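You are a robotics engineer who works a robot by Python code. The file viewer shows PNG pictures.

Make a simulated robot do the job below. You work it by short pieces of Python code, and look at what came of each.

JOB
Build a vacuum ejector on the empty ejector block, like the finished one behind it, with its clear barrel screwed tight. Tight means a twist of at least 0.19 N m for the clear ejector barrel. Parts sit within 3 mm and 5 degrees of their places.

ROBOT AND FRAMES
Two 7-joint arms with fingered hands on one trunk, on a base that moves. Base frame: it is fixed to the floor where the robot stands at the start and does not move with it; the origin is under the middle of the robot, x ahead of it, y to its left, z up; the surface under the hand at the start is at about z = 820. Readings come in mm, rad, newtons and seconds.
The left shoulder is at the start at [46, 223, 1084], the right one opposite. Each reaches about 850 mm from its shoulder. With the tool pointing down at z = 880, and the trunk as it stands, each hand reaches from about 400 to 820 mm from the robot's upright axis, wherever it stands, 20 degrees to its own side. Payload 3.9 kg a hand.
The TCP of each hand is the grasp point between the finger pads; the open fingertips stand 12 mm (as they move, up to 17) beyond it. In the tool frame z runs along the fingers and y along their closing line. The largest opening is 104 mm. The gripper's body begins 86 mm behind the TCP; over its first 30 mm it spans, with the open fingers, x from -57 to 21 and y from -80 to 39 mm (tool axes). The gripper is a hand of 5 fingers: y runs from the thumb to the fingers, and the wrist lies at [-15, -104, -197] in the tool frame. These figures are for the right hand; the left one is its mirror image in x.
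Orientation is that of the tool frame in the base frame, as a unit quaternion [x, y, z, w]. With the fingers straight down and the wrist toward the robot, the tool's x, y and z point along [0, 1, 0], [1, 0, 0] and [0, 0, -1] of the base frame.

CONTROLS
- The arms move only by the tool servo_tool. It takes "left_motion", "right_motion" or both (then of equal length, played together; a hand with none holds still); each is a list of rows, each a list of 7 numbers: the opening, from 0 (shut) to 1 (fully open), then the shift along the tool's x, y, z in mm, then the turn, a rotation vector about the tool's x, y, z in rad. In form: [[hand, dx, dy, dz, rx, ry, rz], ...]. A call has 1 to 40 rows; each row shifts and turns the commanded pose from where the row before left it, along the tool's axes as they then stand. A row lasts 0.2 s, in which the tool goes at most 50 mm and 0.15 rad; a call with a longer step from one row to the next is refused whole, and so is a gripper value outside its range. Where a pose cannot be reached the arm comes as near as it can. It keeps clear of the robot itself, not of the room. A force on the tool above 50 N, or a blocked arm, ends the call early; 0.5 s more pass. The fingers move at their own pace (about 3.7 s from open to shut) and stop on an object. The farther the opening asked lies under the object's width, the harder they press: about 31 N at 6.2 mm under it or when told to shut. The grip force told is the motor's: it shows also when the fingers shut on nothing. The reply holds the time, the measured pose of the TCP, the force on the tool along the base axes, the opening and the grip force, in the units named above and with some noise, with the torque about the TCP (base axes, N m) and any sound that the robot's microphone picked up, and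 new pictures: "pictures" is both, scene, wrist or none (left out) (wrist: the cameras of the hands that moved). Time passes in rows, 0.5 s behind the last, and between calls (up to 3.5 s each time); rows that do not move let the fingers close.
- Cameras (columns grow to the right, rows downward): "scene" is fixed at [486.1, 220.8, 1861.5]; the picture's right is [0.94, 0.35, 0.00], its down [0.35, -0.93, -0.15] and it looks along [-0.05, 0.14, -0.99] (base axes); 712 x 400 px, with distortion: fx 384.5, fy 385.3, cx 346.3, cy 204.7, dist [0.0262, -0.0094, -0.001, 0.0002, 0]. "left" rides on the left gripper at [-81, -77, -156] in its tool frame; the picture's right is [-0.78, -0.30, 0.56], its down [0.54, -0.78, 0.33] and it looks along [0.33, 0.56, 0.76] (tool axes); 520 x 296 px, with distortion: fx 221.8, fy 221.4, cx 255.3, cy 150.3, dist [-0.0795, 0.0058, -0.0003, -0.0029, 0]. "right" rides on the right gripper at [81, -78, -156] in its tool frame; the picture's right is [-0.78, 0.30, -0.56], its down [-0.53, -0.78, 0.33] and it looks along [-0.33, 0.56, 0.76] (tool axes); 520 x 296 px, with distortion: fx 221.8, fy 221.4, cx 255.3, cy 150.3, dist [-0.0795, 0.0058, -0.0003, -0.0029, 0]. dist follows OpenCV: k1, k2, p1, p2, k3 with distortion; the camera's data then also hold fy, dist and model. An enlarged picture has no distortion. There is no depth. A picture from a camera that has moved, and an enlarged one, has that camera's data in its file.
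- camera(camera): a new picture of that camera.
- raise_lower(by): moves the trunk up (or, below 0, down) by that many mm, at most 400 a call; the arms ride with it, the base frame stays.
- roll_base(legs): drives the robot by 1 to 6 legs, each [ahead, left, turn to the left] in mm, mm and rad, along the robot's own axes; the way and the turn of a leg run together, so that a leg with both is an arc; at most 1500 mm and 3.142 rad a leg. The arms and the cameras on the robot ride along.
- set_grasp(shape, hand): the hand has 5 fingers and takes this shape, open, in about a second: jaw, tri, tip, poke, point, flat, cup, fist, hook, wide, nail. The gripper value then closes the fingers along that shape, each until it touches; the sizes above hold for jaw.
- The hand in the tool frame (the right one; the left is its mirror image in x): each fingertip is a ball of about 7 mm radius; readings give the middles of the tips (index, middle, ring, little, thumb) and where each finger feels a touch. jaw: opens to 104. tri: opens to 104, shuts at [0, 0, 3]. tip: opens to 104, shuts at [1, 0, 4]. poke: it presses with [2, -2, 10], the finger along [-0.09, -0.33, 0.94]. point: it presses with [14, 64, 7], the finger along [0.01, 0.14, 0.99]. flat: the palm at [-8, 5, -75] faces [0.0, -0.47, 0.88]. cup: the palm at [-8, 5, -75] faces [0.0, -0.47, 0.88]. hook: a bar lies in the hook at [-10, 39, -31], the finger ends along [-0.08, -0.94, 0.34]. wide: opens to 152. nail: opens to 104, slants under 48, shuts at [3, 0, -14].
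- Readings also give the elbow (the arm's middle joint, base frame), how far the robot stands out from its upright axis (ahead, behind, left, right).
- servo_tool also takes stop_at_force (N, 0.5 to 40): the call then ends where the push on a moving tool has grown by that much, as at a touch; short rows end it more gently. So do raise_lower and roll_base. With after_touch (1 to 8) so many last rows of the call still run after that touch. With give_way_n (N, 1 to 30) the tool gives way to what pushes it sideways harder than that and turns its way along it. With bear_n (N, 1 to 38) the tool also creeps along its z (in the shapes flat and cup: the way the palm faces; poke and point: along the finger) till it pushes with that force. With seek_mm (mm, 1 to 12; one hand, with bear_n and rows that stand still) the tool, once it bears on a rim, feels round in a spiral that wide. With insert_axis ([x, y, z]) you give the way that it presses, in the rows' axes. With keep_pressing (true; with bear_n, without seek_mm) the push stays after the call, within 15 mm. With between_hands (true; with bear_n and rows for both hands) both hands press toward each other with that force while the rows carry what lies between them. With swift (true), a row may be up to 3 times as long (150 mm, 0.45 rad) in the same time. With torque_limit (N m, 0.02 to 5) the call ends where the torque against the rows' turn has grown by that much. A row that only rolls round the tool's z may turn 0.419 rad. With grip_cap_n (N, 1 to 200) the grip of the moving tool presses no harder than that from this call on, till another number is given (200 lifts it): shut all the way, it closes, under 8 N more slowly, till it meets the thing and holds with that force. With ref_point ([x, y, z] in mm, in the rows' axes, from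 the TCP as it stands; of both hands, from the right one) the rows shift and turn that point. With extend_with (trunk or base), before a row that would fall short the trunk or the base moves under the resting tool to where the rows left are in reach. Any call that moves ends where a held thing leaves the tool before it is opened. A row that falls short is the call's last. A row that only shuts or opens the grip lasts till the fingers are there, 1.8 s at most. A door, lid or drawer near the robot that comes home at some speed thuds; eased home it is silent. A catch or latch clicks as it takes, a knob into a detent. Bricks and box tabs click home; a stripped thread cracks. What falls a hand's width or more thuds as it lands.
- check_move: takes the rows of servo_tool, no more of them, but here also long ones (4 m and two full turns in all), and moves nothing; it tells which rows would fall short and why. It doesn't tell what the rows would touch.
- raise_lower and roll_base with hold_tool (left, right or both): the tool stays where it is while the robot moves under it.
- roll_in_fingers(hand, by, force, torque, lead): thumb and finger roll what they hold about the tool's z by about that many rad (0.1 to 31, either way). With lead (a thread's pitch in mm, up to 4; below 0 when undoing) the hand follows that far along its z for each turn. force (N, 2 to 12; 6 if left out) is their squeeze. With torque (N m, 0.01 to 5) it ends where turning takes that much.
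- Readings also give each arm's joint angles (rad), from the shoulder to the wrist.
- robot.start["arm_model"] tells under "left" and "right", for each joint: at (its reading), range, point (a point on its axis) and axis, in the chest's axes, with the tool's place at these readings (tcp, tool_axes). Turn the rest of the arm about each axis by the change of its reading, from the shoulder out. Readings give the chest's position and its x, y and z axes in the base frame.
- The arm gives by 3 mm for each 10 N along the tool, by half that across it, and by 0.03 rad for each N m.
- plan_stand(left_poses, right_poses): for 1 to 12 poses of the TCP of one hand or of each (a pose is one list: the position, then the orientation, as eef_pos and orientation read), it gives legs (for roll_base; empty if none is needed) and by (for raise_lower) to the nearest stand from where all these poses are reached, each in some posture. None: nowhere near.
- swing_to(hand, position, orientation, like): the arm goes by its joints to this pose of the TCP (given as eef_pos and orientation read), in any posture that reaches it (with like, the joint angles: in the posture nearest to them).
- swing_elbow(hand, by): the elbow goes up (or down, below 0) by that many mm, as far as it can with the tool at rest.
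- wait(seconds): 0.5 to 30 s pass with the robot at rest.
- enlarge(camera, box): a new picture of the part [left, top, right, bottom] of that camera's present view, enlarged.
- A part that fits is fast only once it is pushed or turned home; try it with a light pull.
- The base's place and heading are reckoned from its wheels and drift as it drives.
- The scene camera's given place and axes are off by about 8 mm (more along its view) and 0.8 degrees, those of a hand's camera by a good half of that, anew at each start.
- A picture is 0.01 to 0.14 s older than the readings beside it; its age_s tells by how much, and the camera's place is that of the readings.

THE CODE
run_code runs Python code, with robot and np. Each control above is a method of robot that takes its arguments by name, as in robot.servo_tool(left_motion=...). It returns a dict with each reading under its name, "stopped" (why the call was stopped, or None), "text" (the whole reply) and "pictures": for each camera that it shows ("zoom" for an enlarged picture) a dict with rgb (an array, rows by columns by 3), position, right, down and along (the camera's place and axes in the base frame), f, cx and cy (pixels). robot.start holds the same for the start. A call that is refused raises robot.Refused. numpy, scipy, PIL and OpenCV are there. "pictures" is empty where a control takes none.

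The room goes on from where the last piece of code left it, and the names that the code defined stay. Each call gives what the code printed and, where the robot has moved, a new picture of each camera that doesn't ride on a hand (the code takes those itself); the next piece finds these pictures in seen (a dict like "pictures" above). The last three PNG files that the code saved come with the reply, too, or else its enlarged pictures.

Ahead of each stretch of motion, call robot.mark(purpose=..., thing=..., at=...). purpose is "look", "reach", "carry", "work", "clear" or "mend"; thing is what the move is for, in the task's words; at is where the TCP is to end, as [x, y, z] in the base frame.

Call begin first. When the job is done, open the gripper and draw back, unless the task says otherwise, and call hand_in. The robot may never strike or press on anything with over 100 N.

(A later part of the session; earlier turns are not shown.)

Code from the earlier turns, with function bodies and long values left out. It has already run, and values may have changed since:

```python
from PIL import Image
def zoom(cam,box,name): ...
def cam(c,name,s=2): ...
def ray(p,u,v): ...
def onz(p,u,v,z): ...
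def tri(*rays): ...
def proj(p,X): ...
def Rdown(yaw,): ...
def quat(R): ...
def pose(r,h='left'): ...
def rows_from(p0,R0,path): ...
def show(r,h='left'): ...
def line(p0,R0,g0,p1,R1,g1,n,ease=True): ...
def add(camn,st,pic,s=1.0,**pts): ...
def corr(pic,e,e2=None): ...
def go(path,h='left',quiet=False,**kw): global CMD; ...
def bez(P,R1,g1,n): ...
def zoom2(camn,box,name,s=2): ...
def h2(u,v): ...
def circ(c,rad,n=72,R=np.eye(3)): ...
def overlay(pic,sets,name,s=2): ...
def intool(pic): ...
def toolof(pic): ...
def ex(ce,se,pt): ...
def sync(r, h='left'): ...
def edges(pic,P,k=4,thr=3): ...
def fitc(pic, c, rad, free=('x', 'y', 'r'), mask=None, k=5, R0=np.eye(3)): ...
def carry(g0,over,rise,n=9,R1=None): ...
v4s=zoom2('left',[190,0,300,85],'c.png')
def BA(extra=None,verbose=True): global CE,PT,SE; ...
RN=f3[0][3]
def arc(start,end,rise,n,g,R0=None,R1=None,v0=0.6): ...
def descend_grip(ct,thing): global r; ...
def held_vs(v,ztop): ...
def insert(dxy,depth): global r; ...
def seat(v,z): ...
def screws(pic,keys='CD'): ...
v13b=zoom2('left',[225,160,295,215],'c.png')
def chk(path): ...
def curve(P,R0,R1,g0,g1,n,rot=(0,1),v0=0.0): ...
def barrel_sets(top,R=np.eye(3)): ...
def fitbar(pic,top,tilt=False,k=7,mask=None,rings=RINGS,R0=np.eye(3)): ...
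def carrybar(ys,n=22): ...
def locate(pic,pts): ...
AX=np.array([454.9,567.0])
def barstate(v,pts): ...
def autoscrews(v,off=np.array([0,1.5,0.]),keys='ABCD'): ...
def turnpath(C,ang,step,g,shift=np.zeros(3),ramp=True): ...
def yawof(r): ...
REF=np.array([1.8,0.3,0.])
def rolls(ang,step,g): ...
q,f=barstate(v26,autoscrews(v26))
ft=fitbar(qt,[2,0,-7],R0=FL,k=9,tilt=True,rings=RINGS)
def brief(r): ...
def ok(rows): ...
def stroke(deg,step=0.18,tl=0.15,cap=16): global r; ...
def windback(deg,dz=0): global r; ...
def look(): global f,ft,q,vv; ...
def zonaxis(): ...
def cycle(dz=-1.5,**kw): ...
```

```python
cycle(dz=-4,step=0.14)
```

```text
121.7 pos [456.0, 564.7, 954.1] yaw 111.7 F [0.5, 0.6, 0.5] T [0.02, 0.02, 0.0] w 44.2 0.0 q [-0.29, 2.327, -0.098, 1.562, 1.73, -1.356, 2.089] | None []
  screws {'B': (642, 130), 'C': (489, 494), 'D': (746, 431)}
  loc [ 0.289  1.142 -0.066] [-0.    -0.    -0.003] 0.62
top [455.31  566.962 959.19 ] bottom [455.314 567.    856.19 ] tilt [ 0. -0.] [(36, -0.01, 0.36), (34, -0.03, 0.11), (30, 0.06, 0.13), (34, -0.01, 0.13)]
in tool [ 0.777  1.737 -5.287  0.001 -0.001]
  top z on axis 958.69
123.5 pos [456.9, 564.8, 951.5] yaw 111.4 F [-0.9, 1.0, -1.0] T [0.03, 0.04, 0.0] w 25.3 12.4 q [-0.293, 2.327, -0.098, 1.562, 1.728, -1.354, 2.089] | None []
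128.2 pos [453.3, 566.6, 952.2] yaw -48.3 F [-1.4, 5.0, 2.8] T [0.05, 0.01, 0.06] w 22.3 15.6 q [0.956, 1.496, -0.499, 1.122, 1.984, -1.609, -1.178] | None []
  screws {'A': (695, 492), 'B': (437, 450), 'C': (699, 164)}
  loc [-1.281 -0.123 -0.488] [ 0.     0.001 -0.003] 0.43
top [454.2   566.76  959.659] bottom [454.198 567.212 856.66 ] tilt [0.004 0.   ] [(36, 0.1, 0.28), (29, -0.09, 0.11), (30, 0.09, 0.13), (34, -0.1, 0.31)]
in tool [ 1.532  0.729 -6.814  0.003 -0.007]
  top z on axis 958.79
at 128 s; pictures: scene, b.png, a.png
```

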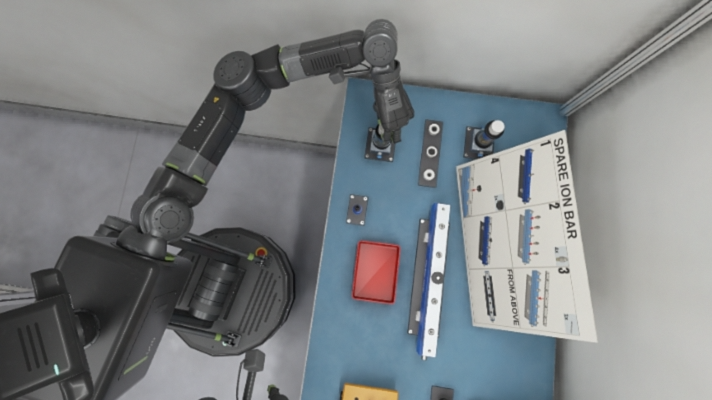

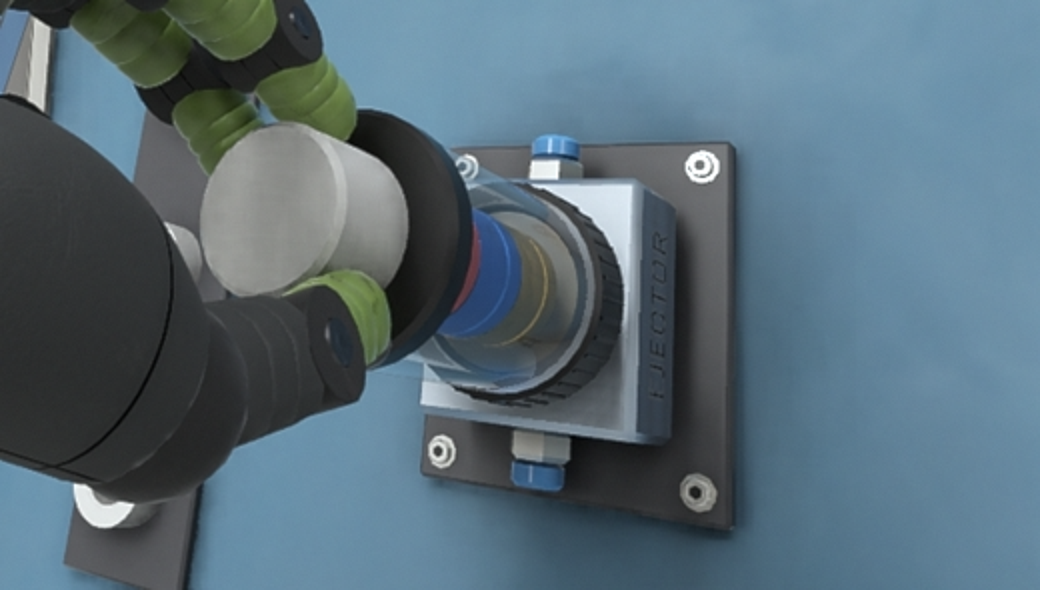

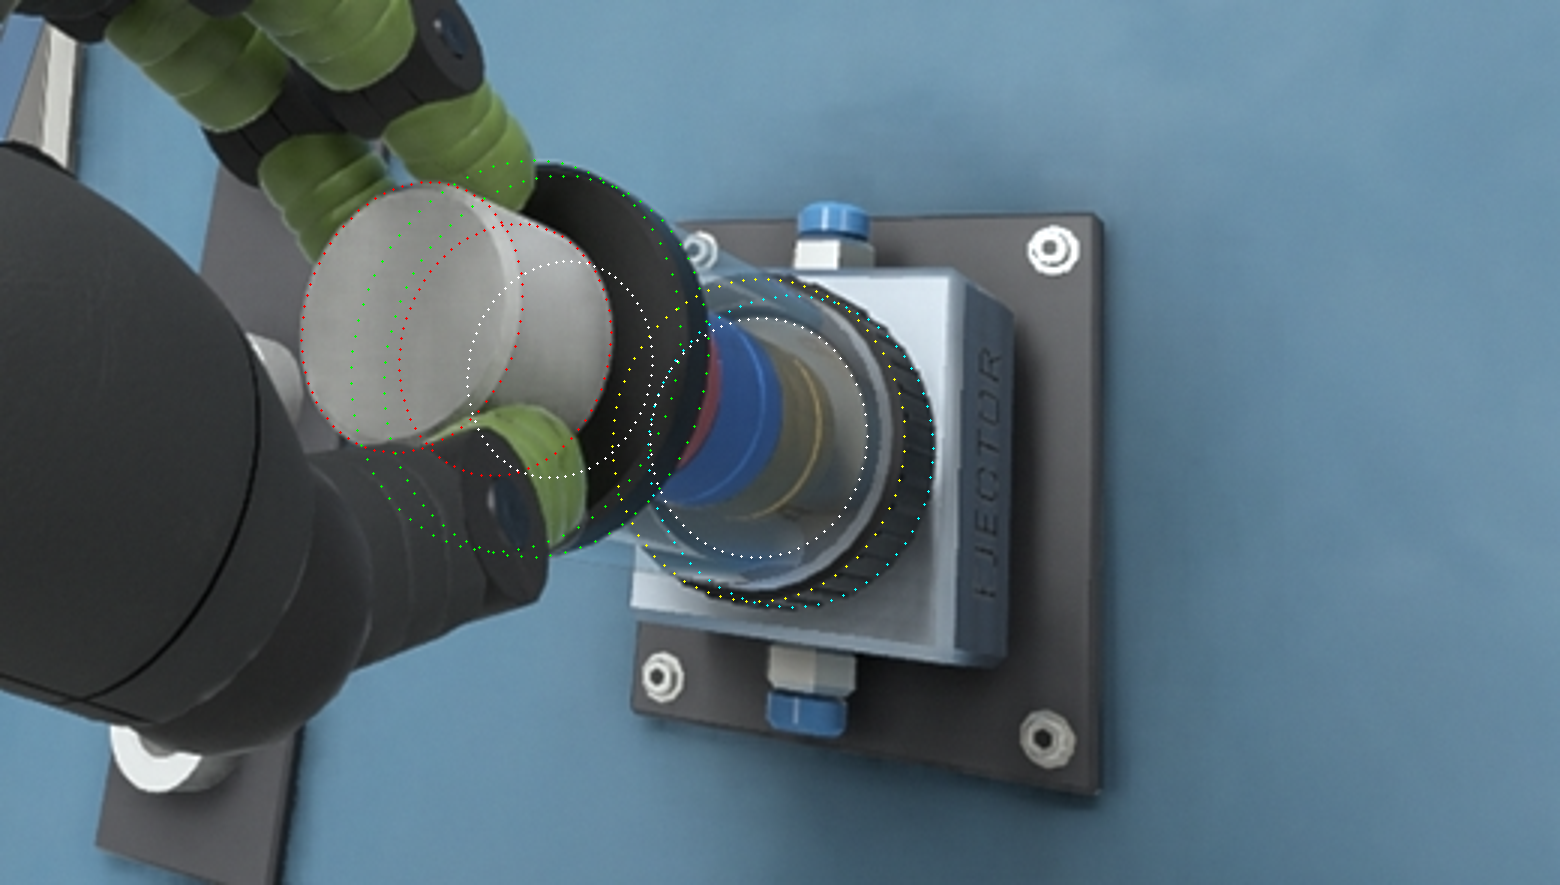

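```python
cycle(dz=-1.5,step=0.13)
```

```text
132.2 pos [455.2, 565.1, 951.2] yaw 111.6 F [0.2, -0.5, 0.3] T [0.01, -0.01, 0.03] w 43.4 0.0 q [-0.29, 2.309, -0.087, 1.567, 1.71, -1.365, 2.1] | None []
  screws {'B': (639, 128), 'C': (485, 493), 'D': (744, 431)}
  loc [0.07  1.327 0.436] [ 0.     0.    -0.003] 0.62
top [455.224 566.806 957.897] bottom [455.121 567.021 854.897] tilt [0.002 0.001] [(36, 0.06, 0.39), (34, -0.05, 0.15), (29, 0.07, 0.14), (34, -0.06, 0.12)]
in tool [ 0.26   1.503 -6.962 -0.     0.003]
  top z on axis 957.42
133.9 pos [456.7, 565.4, 950.4] yaw 111.4 F [0.6, 1.2, 0.2] T [0.01, -0.01, -0.05] w 21.3 15.9 q [-0.29, 2.311, -0.087, 1.567, 1.709, -1.361, 2.096] | None []
137.8 pos [453.2, 564.5, 949.7] yaw 2.6 F [-0.3, 2.4, 0.1] T [0.03, 0.01, 0.15] w 21.8 16.0 q [0.737, 1.916, -0.73, 1.614, 1.951, -0.824, -0.19] | stopped in row 17 (left hand): the torque grew by the amount asked; the commanded pose is now the measured one []
  screws {'A': (525, 516), 'C': (780, 333), 'D': (611, 121)}
  loc [-0.513  0.455  0.193] [ 0.     0.    -0.001] 0.27
top [454.98  566.811 957.87 ] bottom [454.817 566.86  854.87 ] tilt [0.    0.002] [(36, 0.14, 0.37), (28, -0.06, 0.08), (29, 0.07, 0.13), (34, -0.02, 0.18)]
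in tool [ 0.647  0.906 -7.323  0.009 -0.01 ]
  top z on axis 957.76
at 138 s; pictures: scene, b.png, a.png
```

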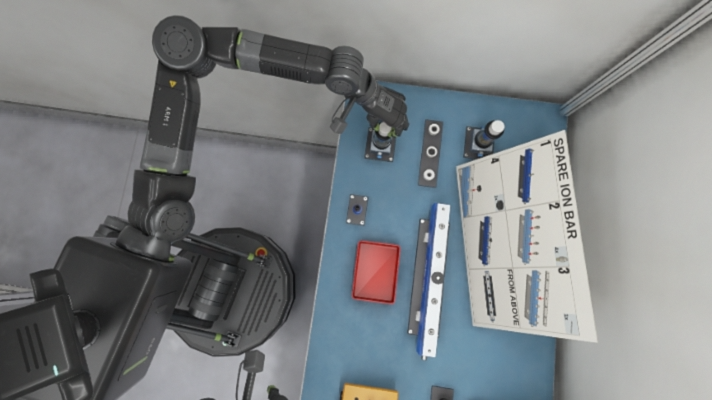

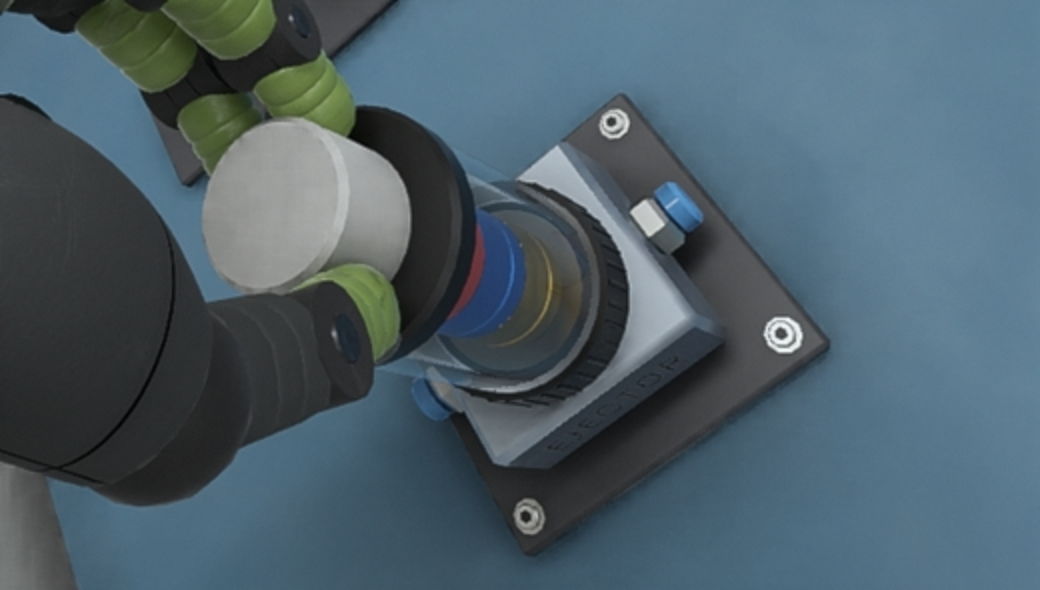

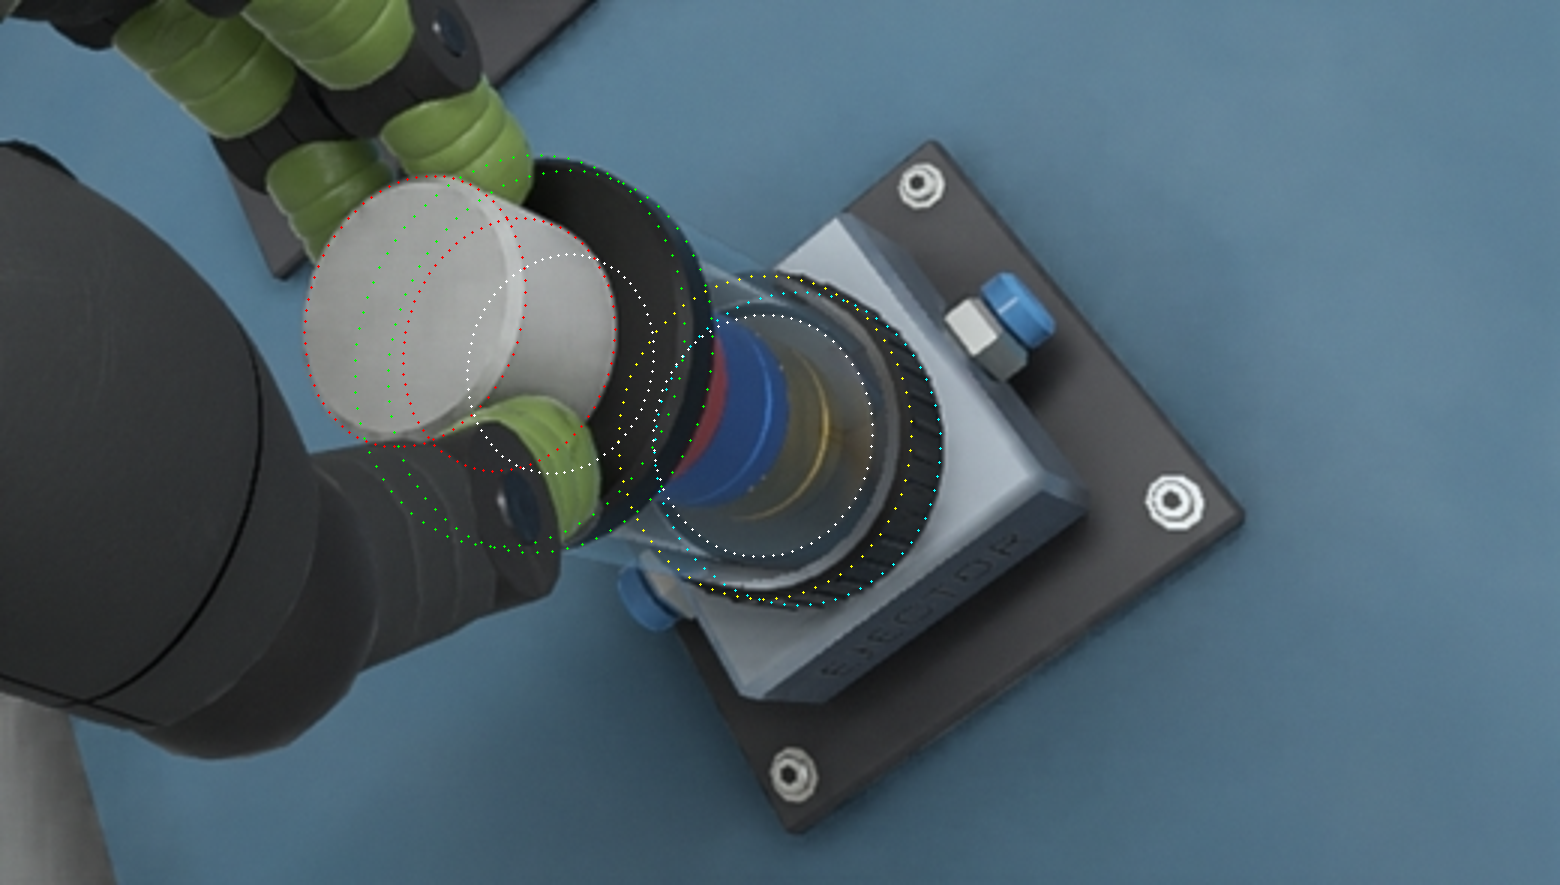

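```python
rows=[[0,0,0,0,0,0,0.025]]*14
if ok(rows):
    r=robot.servo_tool(left_motion=rows,ref_point=[0.8,0.8,0],torque_limit=0.15,grip_cap_n=26);show(r);print(yawof(r))
    va=vv;look();zonaxis()
```

```text
clock: 140.4
left_eef_pos: [452.8, 564.8, 949.6]
left_orientation: [0.729, 0.685, 0.007, -0.001]
left_force: [-0.4, 0.6, 0.0]
left_wrist_torque: [0.04, -0.02, 0.3]
left_width: 19.7
left_gripper_force: 25.9
left_shape: tri
left_fingertips: [[-9.3, 16.8, 4.3], [8.9, 17.6, 4.1], [25.0, -4.4, -65.4], [37.0, -5.5, -70.6], [-1.7, -18.0, 3.9]]
left_touch: [[-8.4, 13.0, 4.5], [7.4, 13.9, 5.9], -, -, [-1.8, -15.0, 2.9]]
left_joint angles: [0.782, 1.881, -0.74, 1.566, 2.016, -0.885, -0.356]
left_elbow: [58.4, 500.8, 1164.5]
left joints allow a turn about the tool's z of: [1.222, -3.665]
robot x, y, heading: [53.1, -44.2, 0.004]
chest position: [58.7, -36.2, 1089.2]
stopped in row 6 (left hand): the torque grew by the amount asked; the commanded pose is now the measured one
-3.5673340102595317
  screws {'A': (545, 520), 'C': (779, 306), 'D': (591, 117)}
  loc [-0.73  -0.924  0.045] [-0.  0. -0.] 0.14
top [454.652 566.532 957.939] bottom [454.707 566.829 854.939] tilt [ 0.003 -0.001] [(36, 0.13, 0.35), (28, -0.06, 0.1), (30, 0.03, 0.13), (34, -0.06, 0.18)]
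in tool [ 0.443  1.209 -7.416  0.006 -0.011]
  top z on axis 957.32
at 140 s; pictures: scene, b.png, a.png
```

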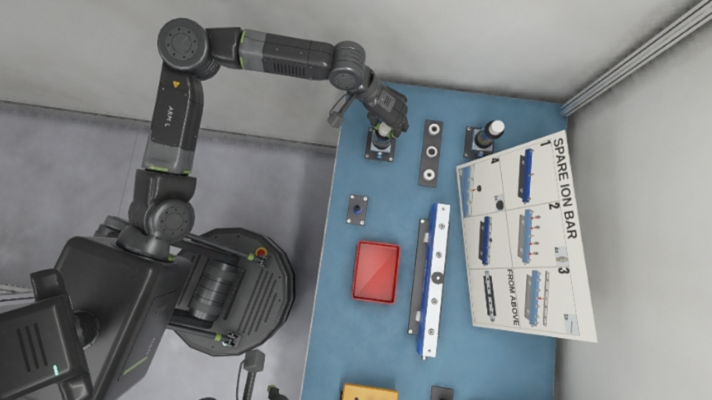

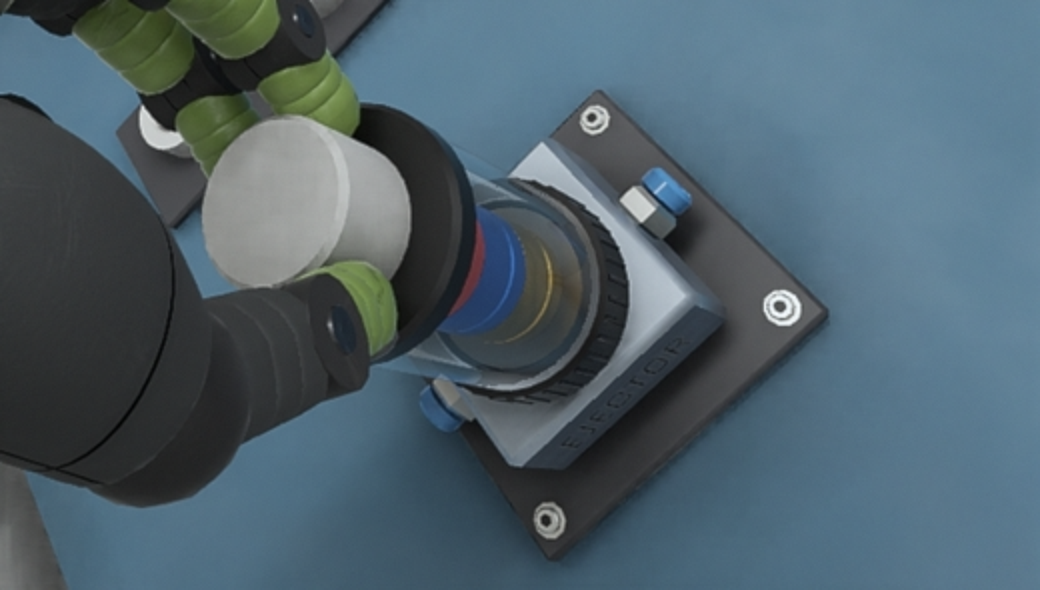

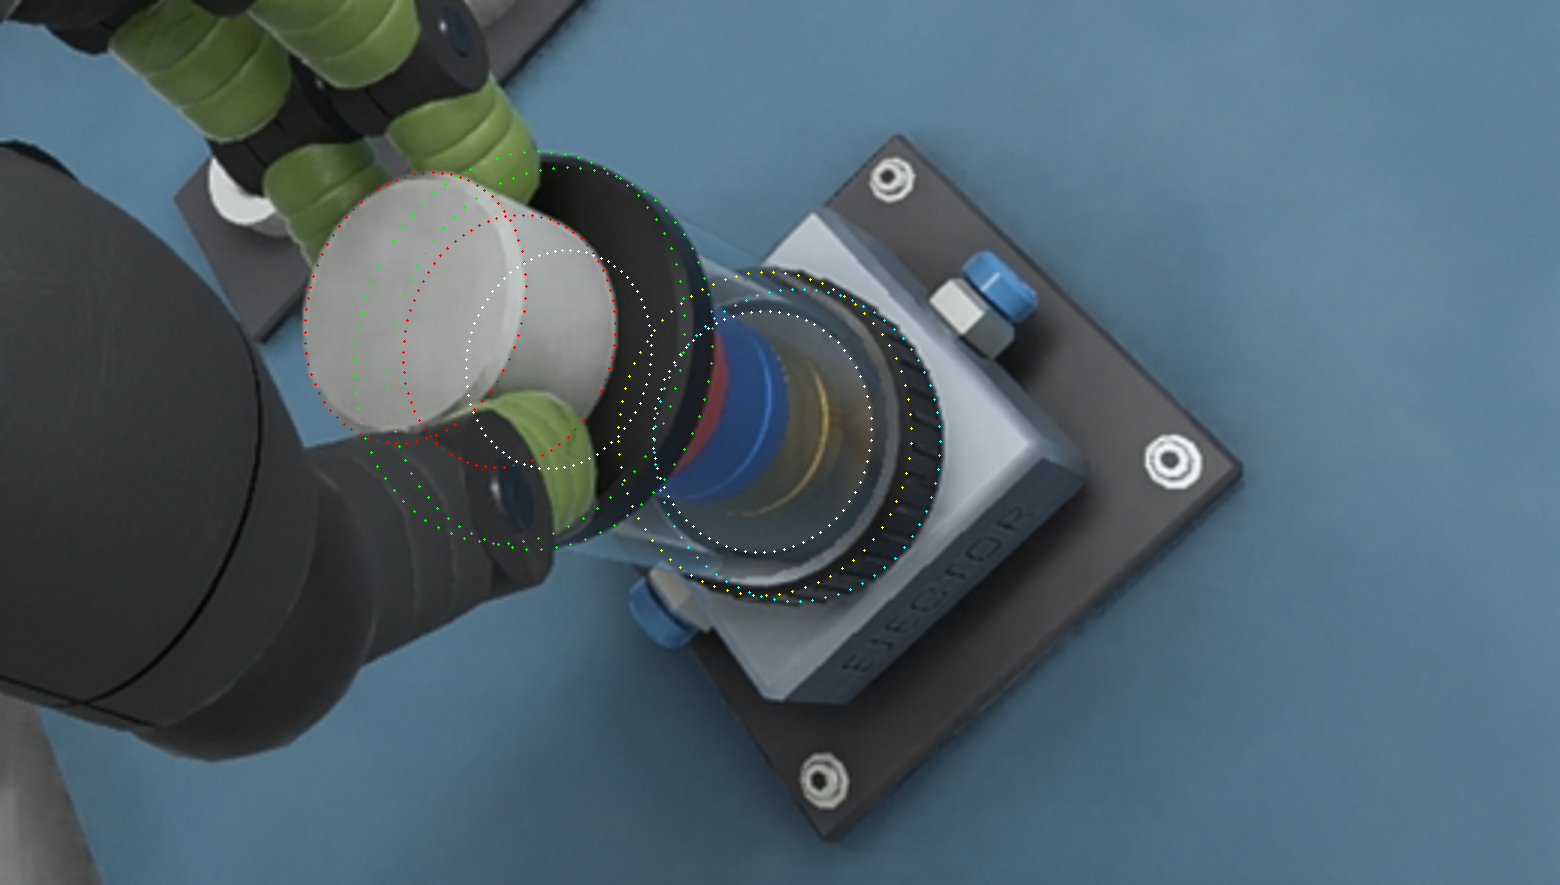

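```python
r=robot.wait(seconds=0.5);brief(r)
if r['left_wrist_torque'][2]>0.22:
    p,R=pose(r);CMD=[p.copy(),R,0.0]
    end=p+[-90,-45,105]
    robot.mark(purpose='clear',thing='clear ejector barrel',at=end.round(1).tolist())
    path=[(p,R,0.45)]+[(p+[0,0,z],R,0.48) for z in (4,13,26)]+curve([p+[0,0,26],p+[0,0,85],end],R,Rdown(np.radians(10)),.48,.9,7,v0=.6)
    t=chk(path);print(t)
    if t.startswith('every'):
        r=go(path)
        plf=cam('left','a.png')
        sf=zoom2('scene',[350,105,520,200],'b.png')
```

```text
140.9 pos [452.8, 564.7, 949.6] yaw -3.6 F [0.2, 0.3, -0.1] T [0.03, -0.06, 0.28] w 19.7 26.0 q [0.782, 1.881, -0.74, 1.567, 2.016, -0.885, -0.354] | None []
every row is in reach
clock: 145.1
left_eef_pos: [363.6, 520.6, 1054.8]
left_orientation: [0.646, 0.763, -0.002, 0.002]
left_force: [0.0, 0.7, 0.3]
left_wrist_torque: [-0.01, 0.02, -0.01]
left_width: 94.6
left_gripper_force: 0.0
left_shape: tri
left_fingertips: [[-8.9, 53.6, 3.6], [7.6, 53.7, 4.3], [25.1, -7.1, -55.4], [36.7, -8.6, -61.8], [-0.1, -55.0, 3.3]]
left_joint angles: [0.939, 2.265, -0.738, 1.873, 2.08, -0.967, -0.021]
left_elbow: [-37.9, 443.7, 1233.5]
left joints allow a turn about the tool's z of: [1.396, -3.491]
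robot x, y, heading: [53.1, -44.2, 0.004]
chest position: [59.1, -36.0, 1087.5]
at 145 s; pictures: scene, a.png, b.png
```

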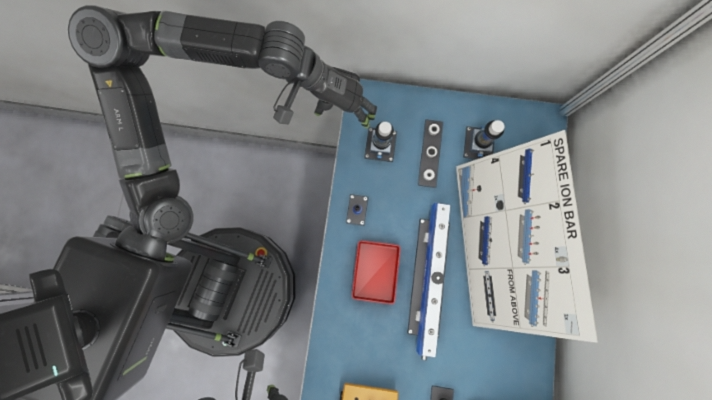

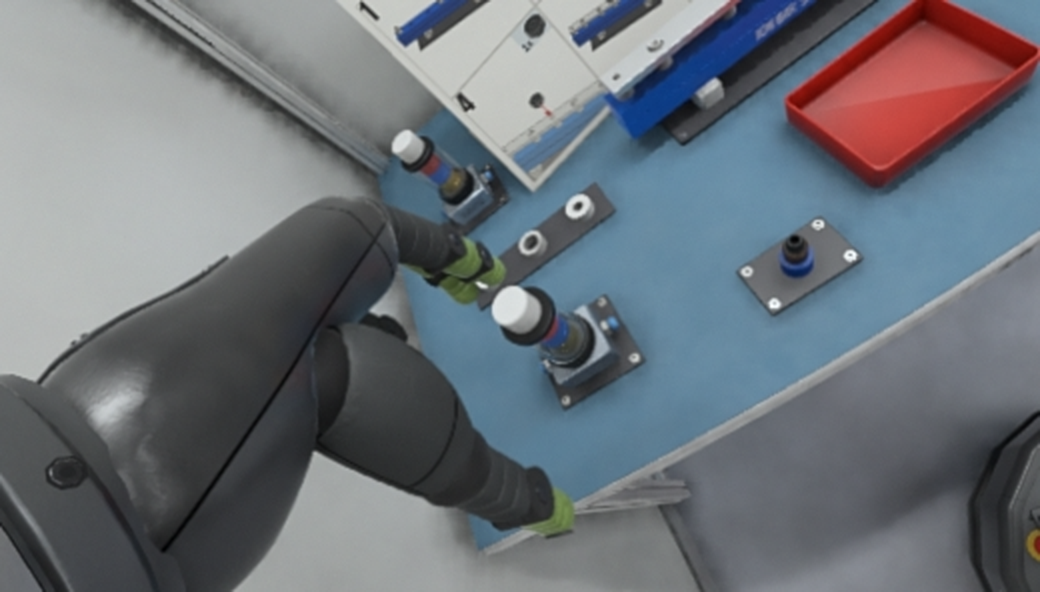

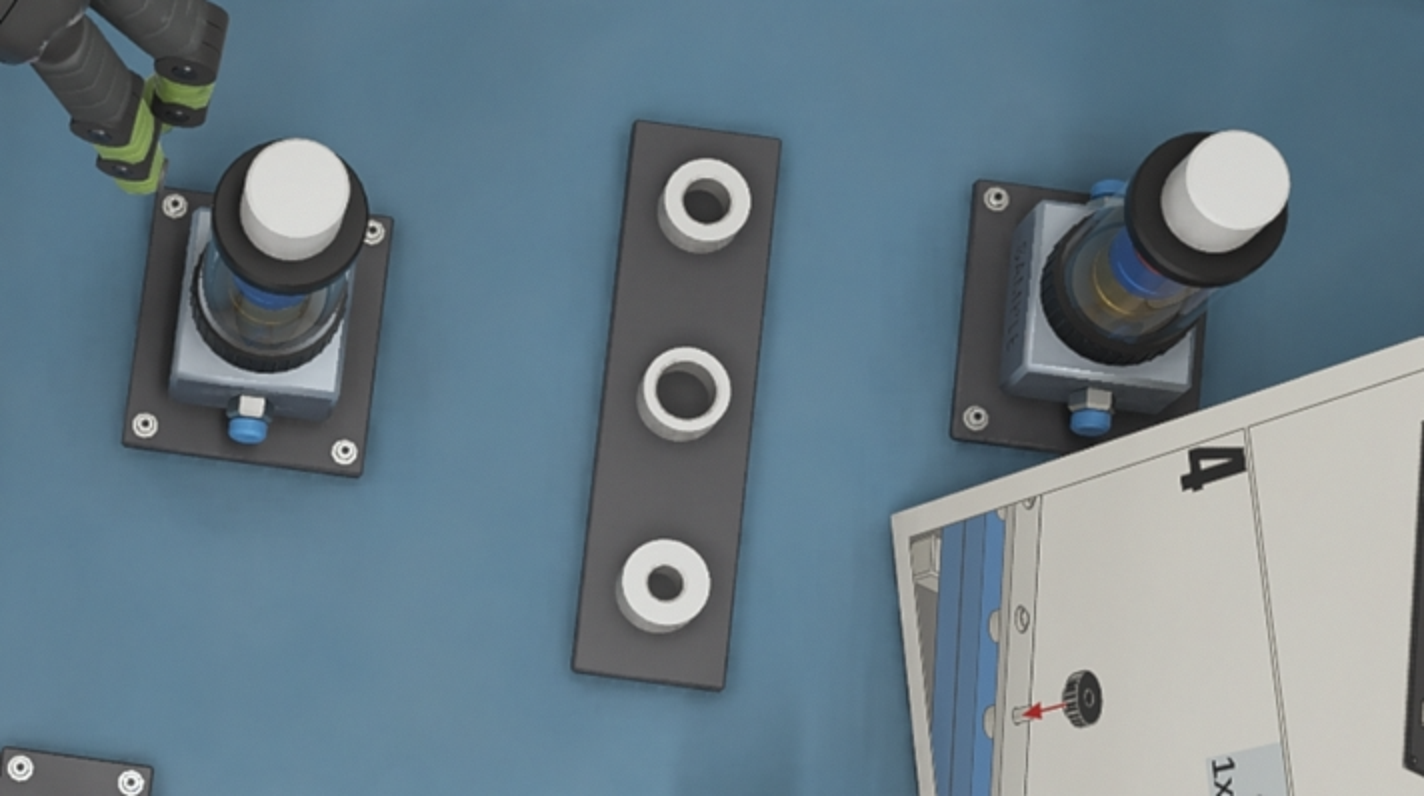

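```python
a1=zoom2('left',[235,135,330,208],'a.png')
a2=zoom2('left',[188,58,262,122],'b.png')
```

```text
at 145 s; pictures: a.png, b.png
```

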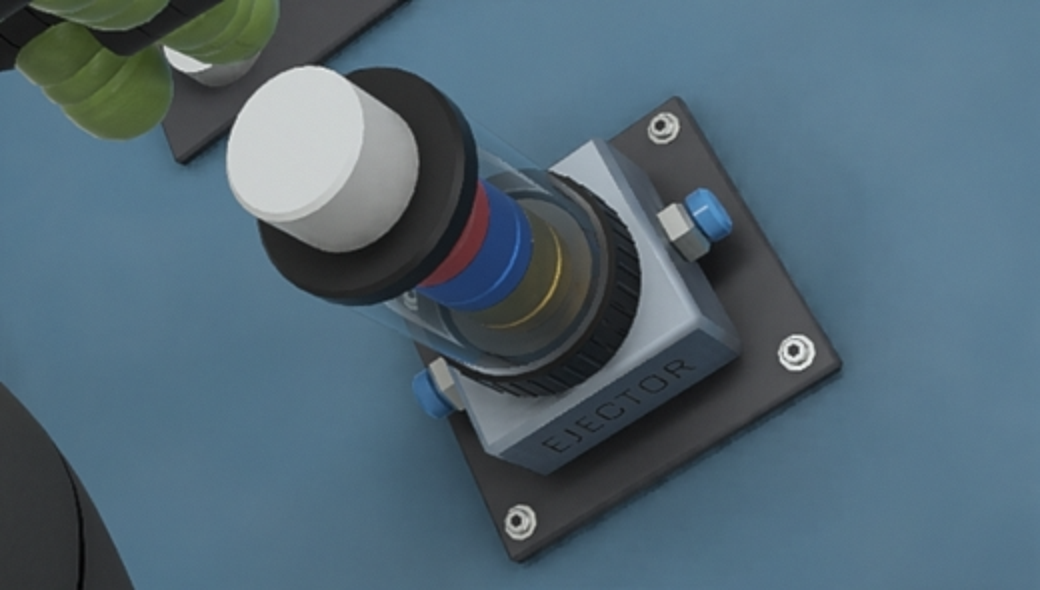

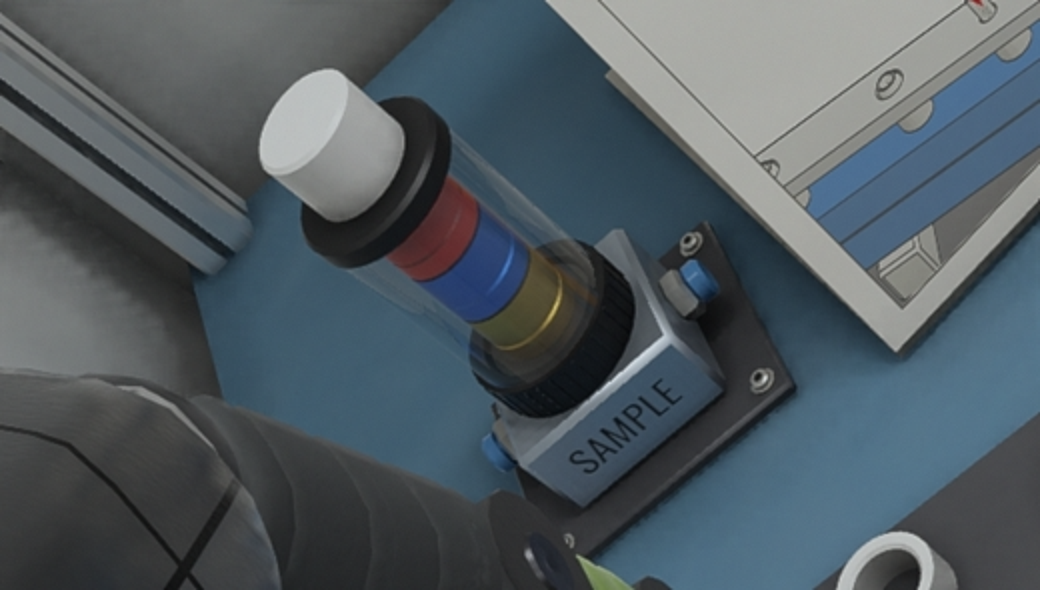

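```python
q=corr(v4s,CE['left'],SE['L4']);c=PT['stop'][:2]
overlay(q,[(circ(np.r_[c,z],RN),(0,255,0)) for z in (867.1,886.8,906.7,925.7)],'a.png',3)
im=Image.fromarray(v13b['rgb']).crop((290,110,520,295));im.resize((im.width*5,im.height*5),Image.BICUBIC).save('b.png')
```

```text
at 145 s; pictures: a.png, b.png
```

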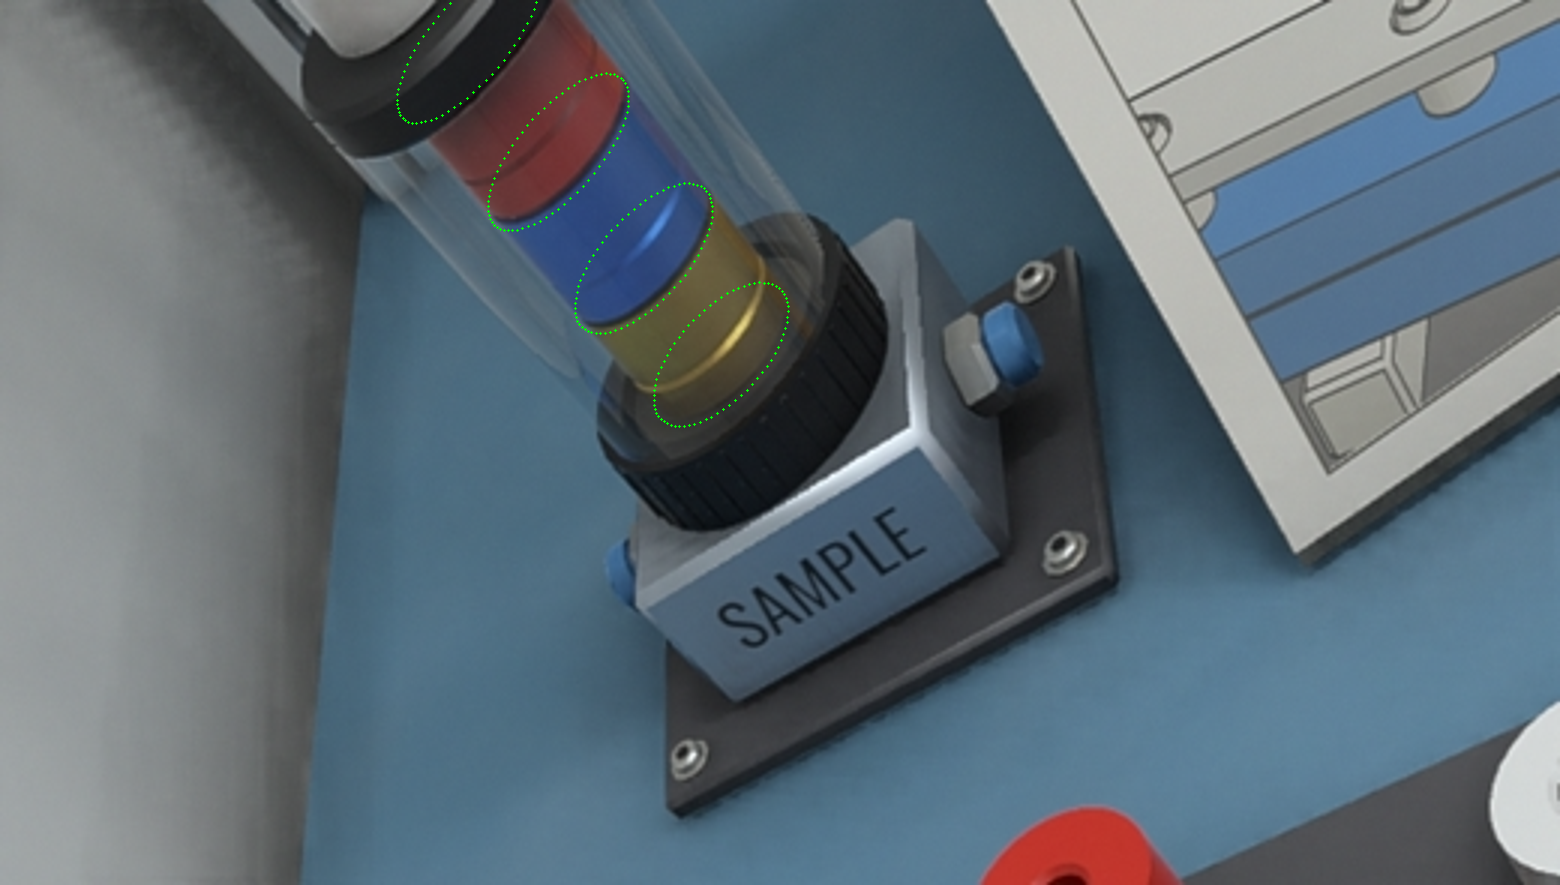

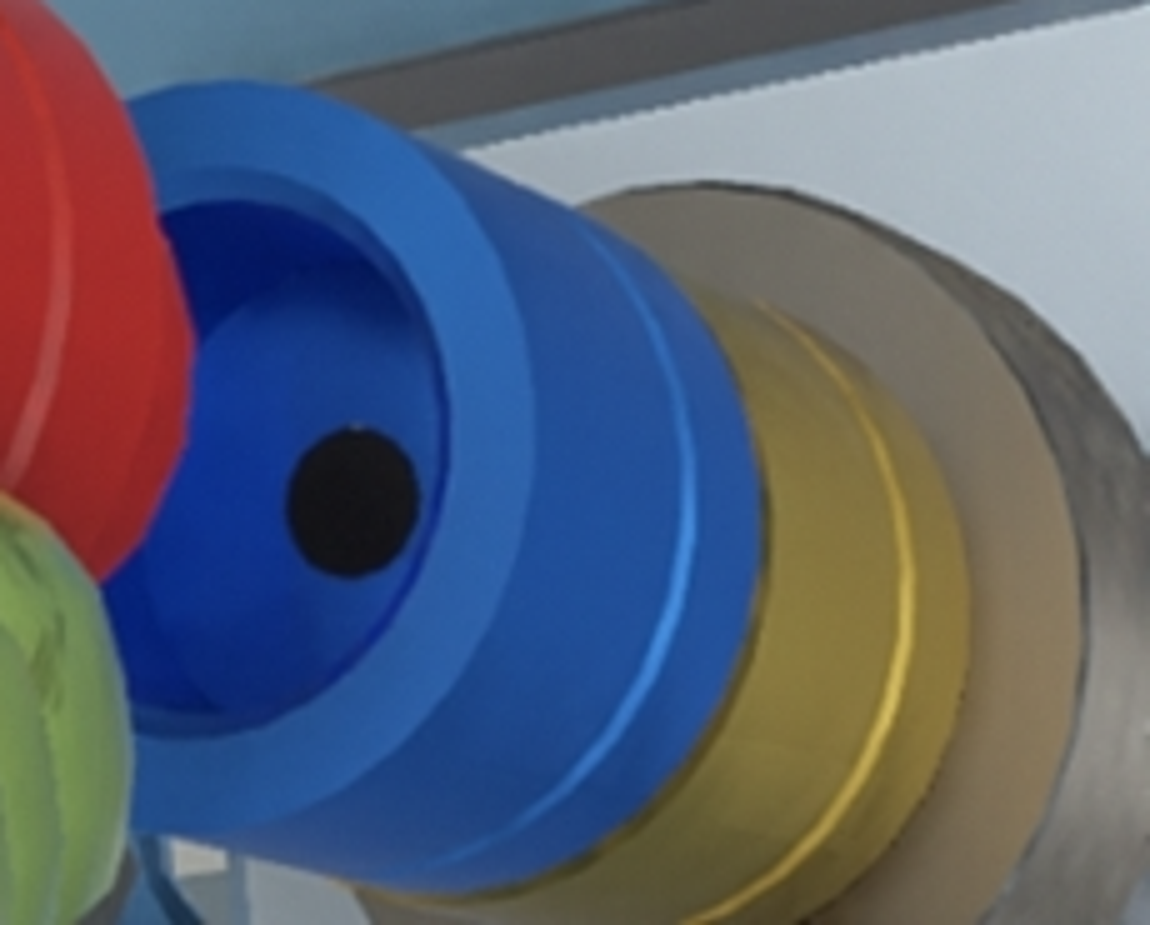

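Request:
hand_in()

```text
Handed in.
```

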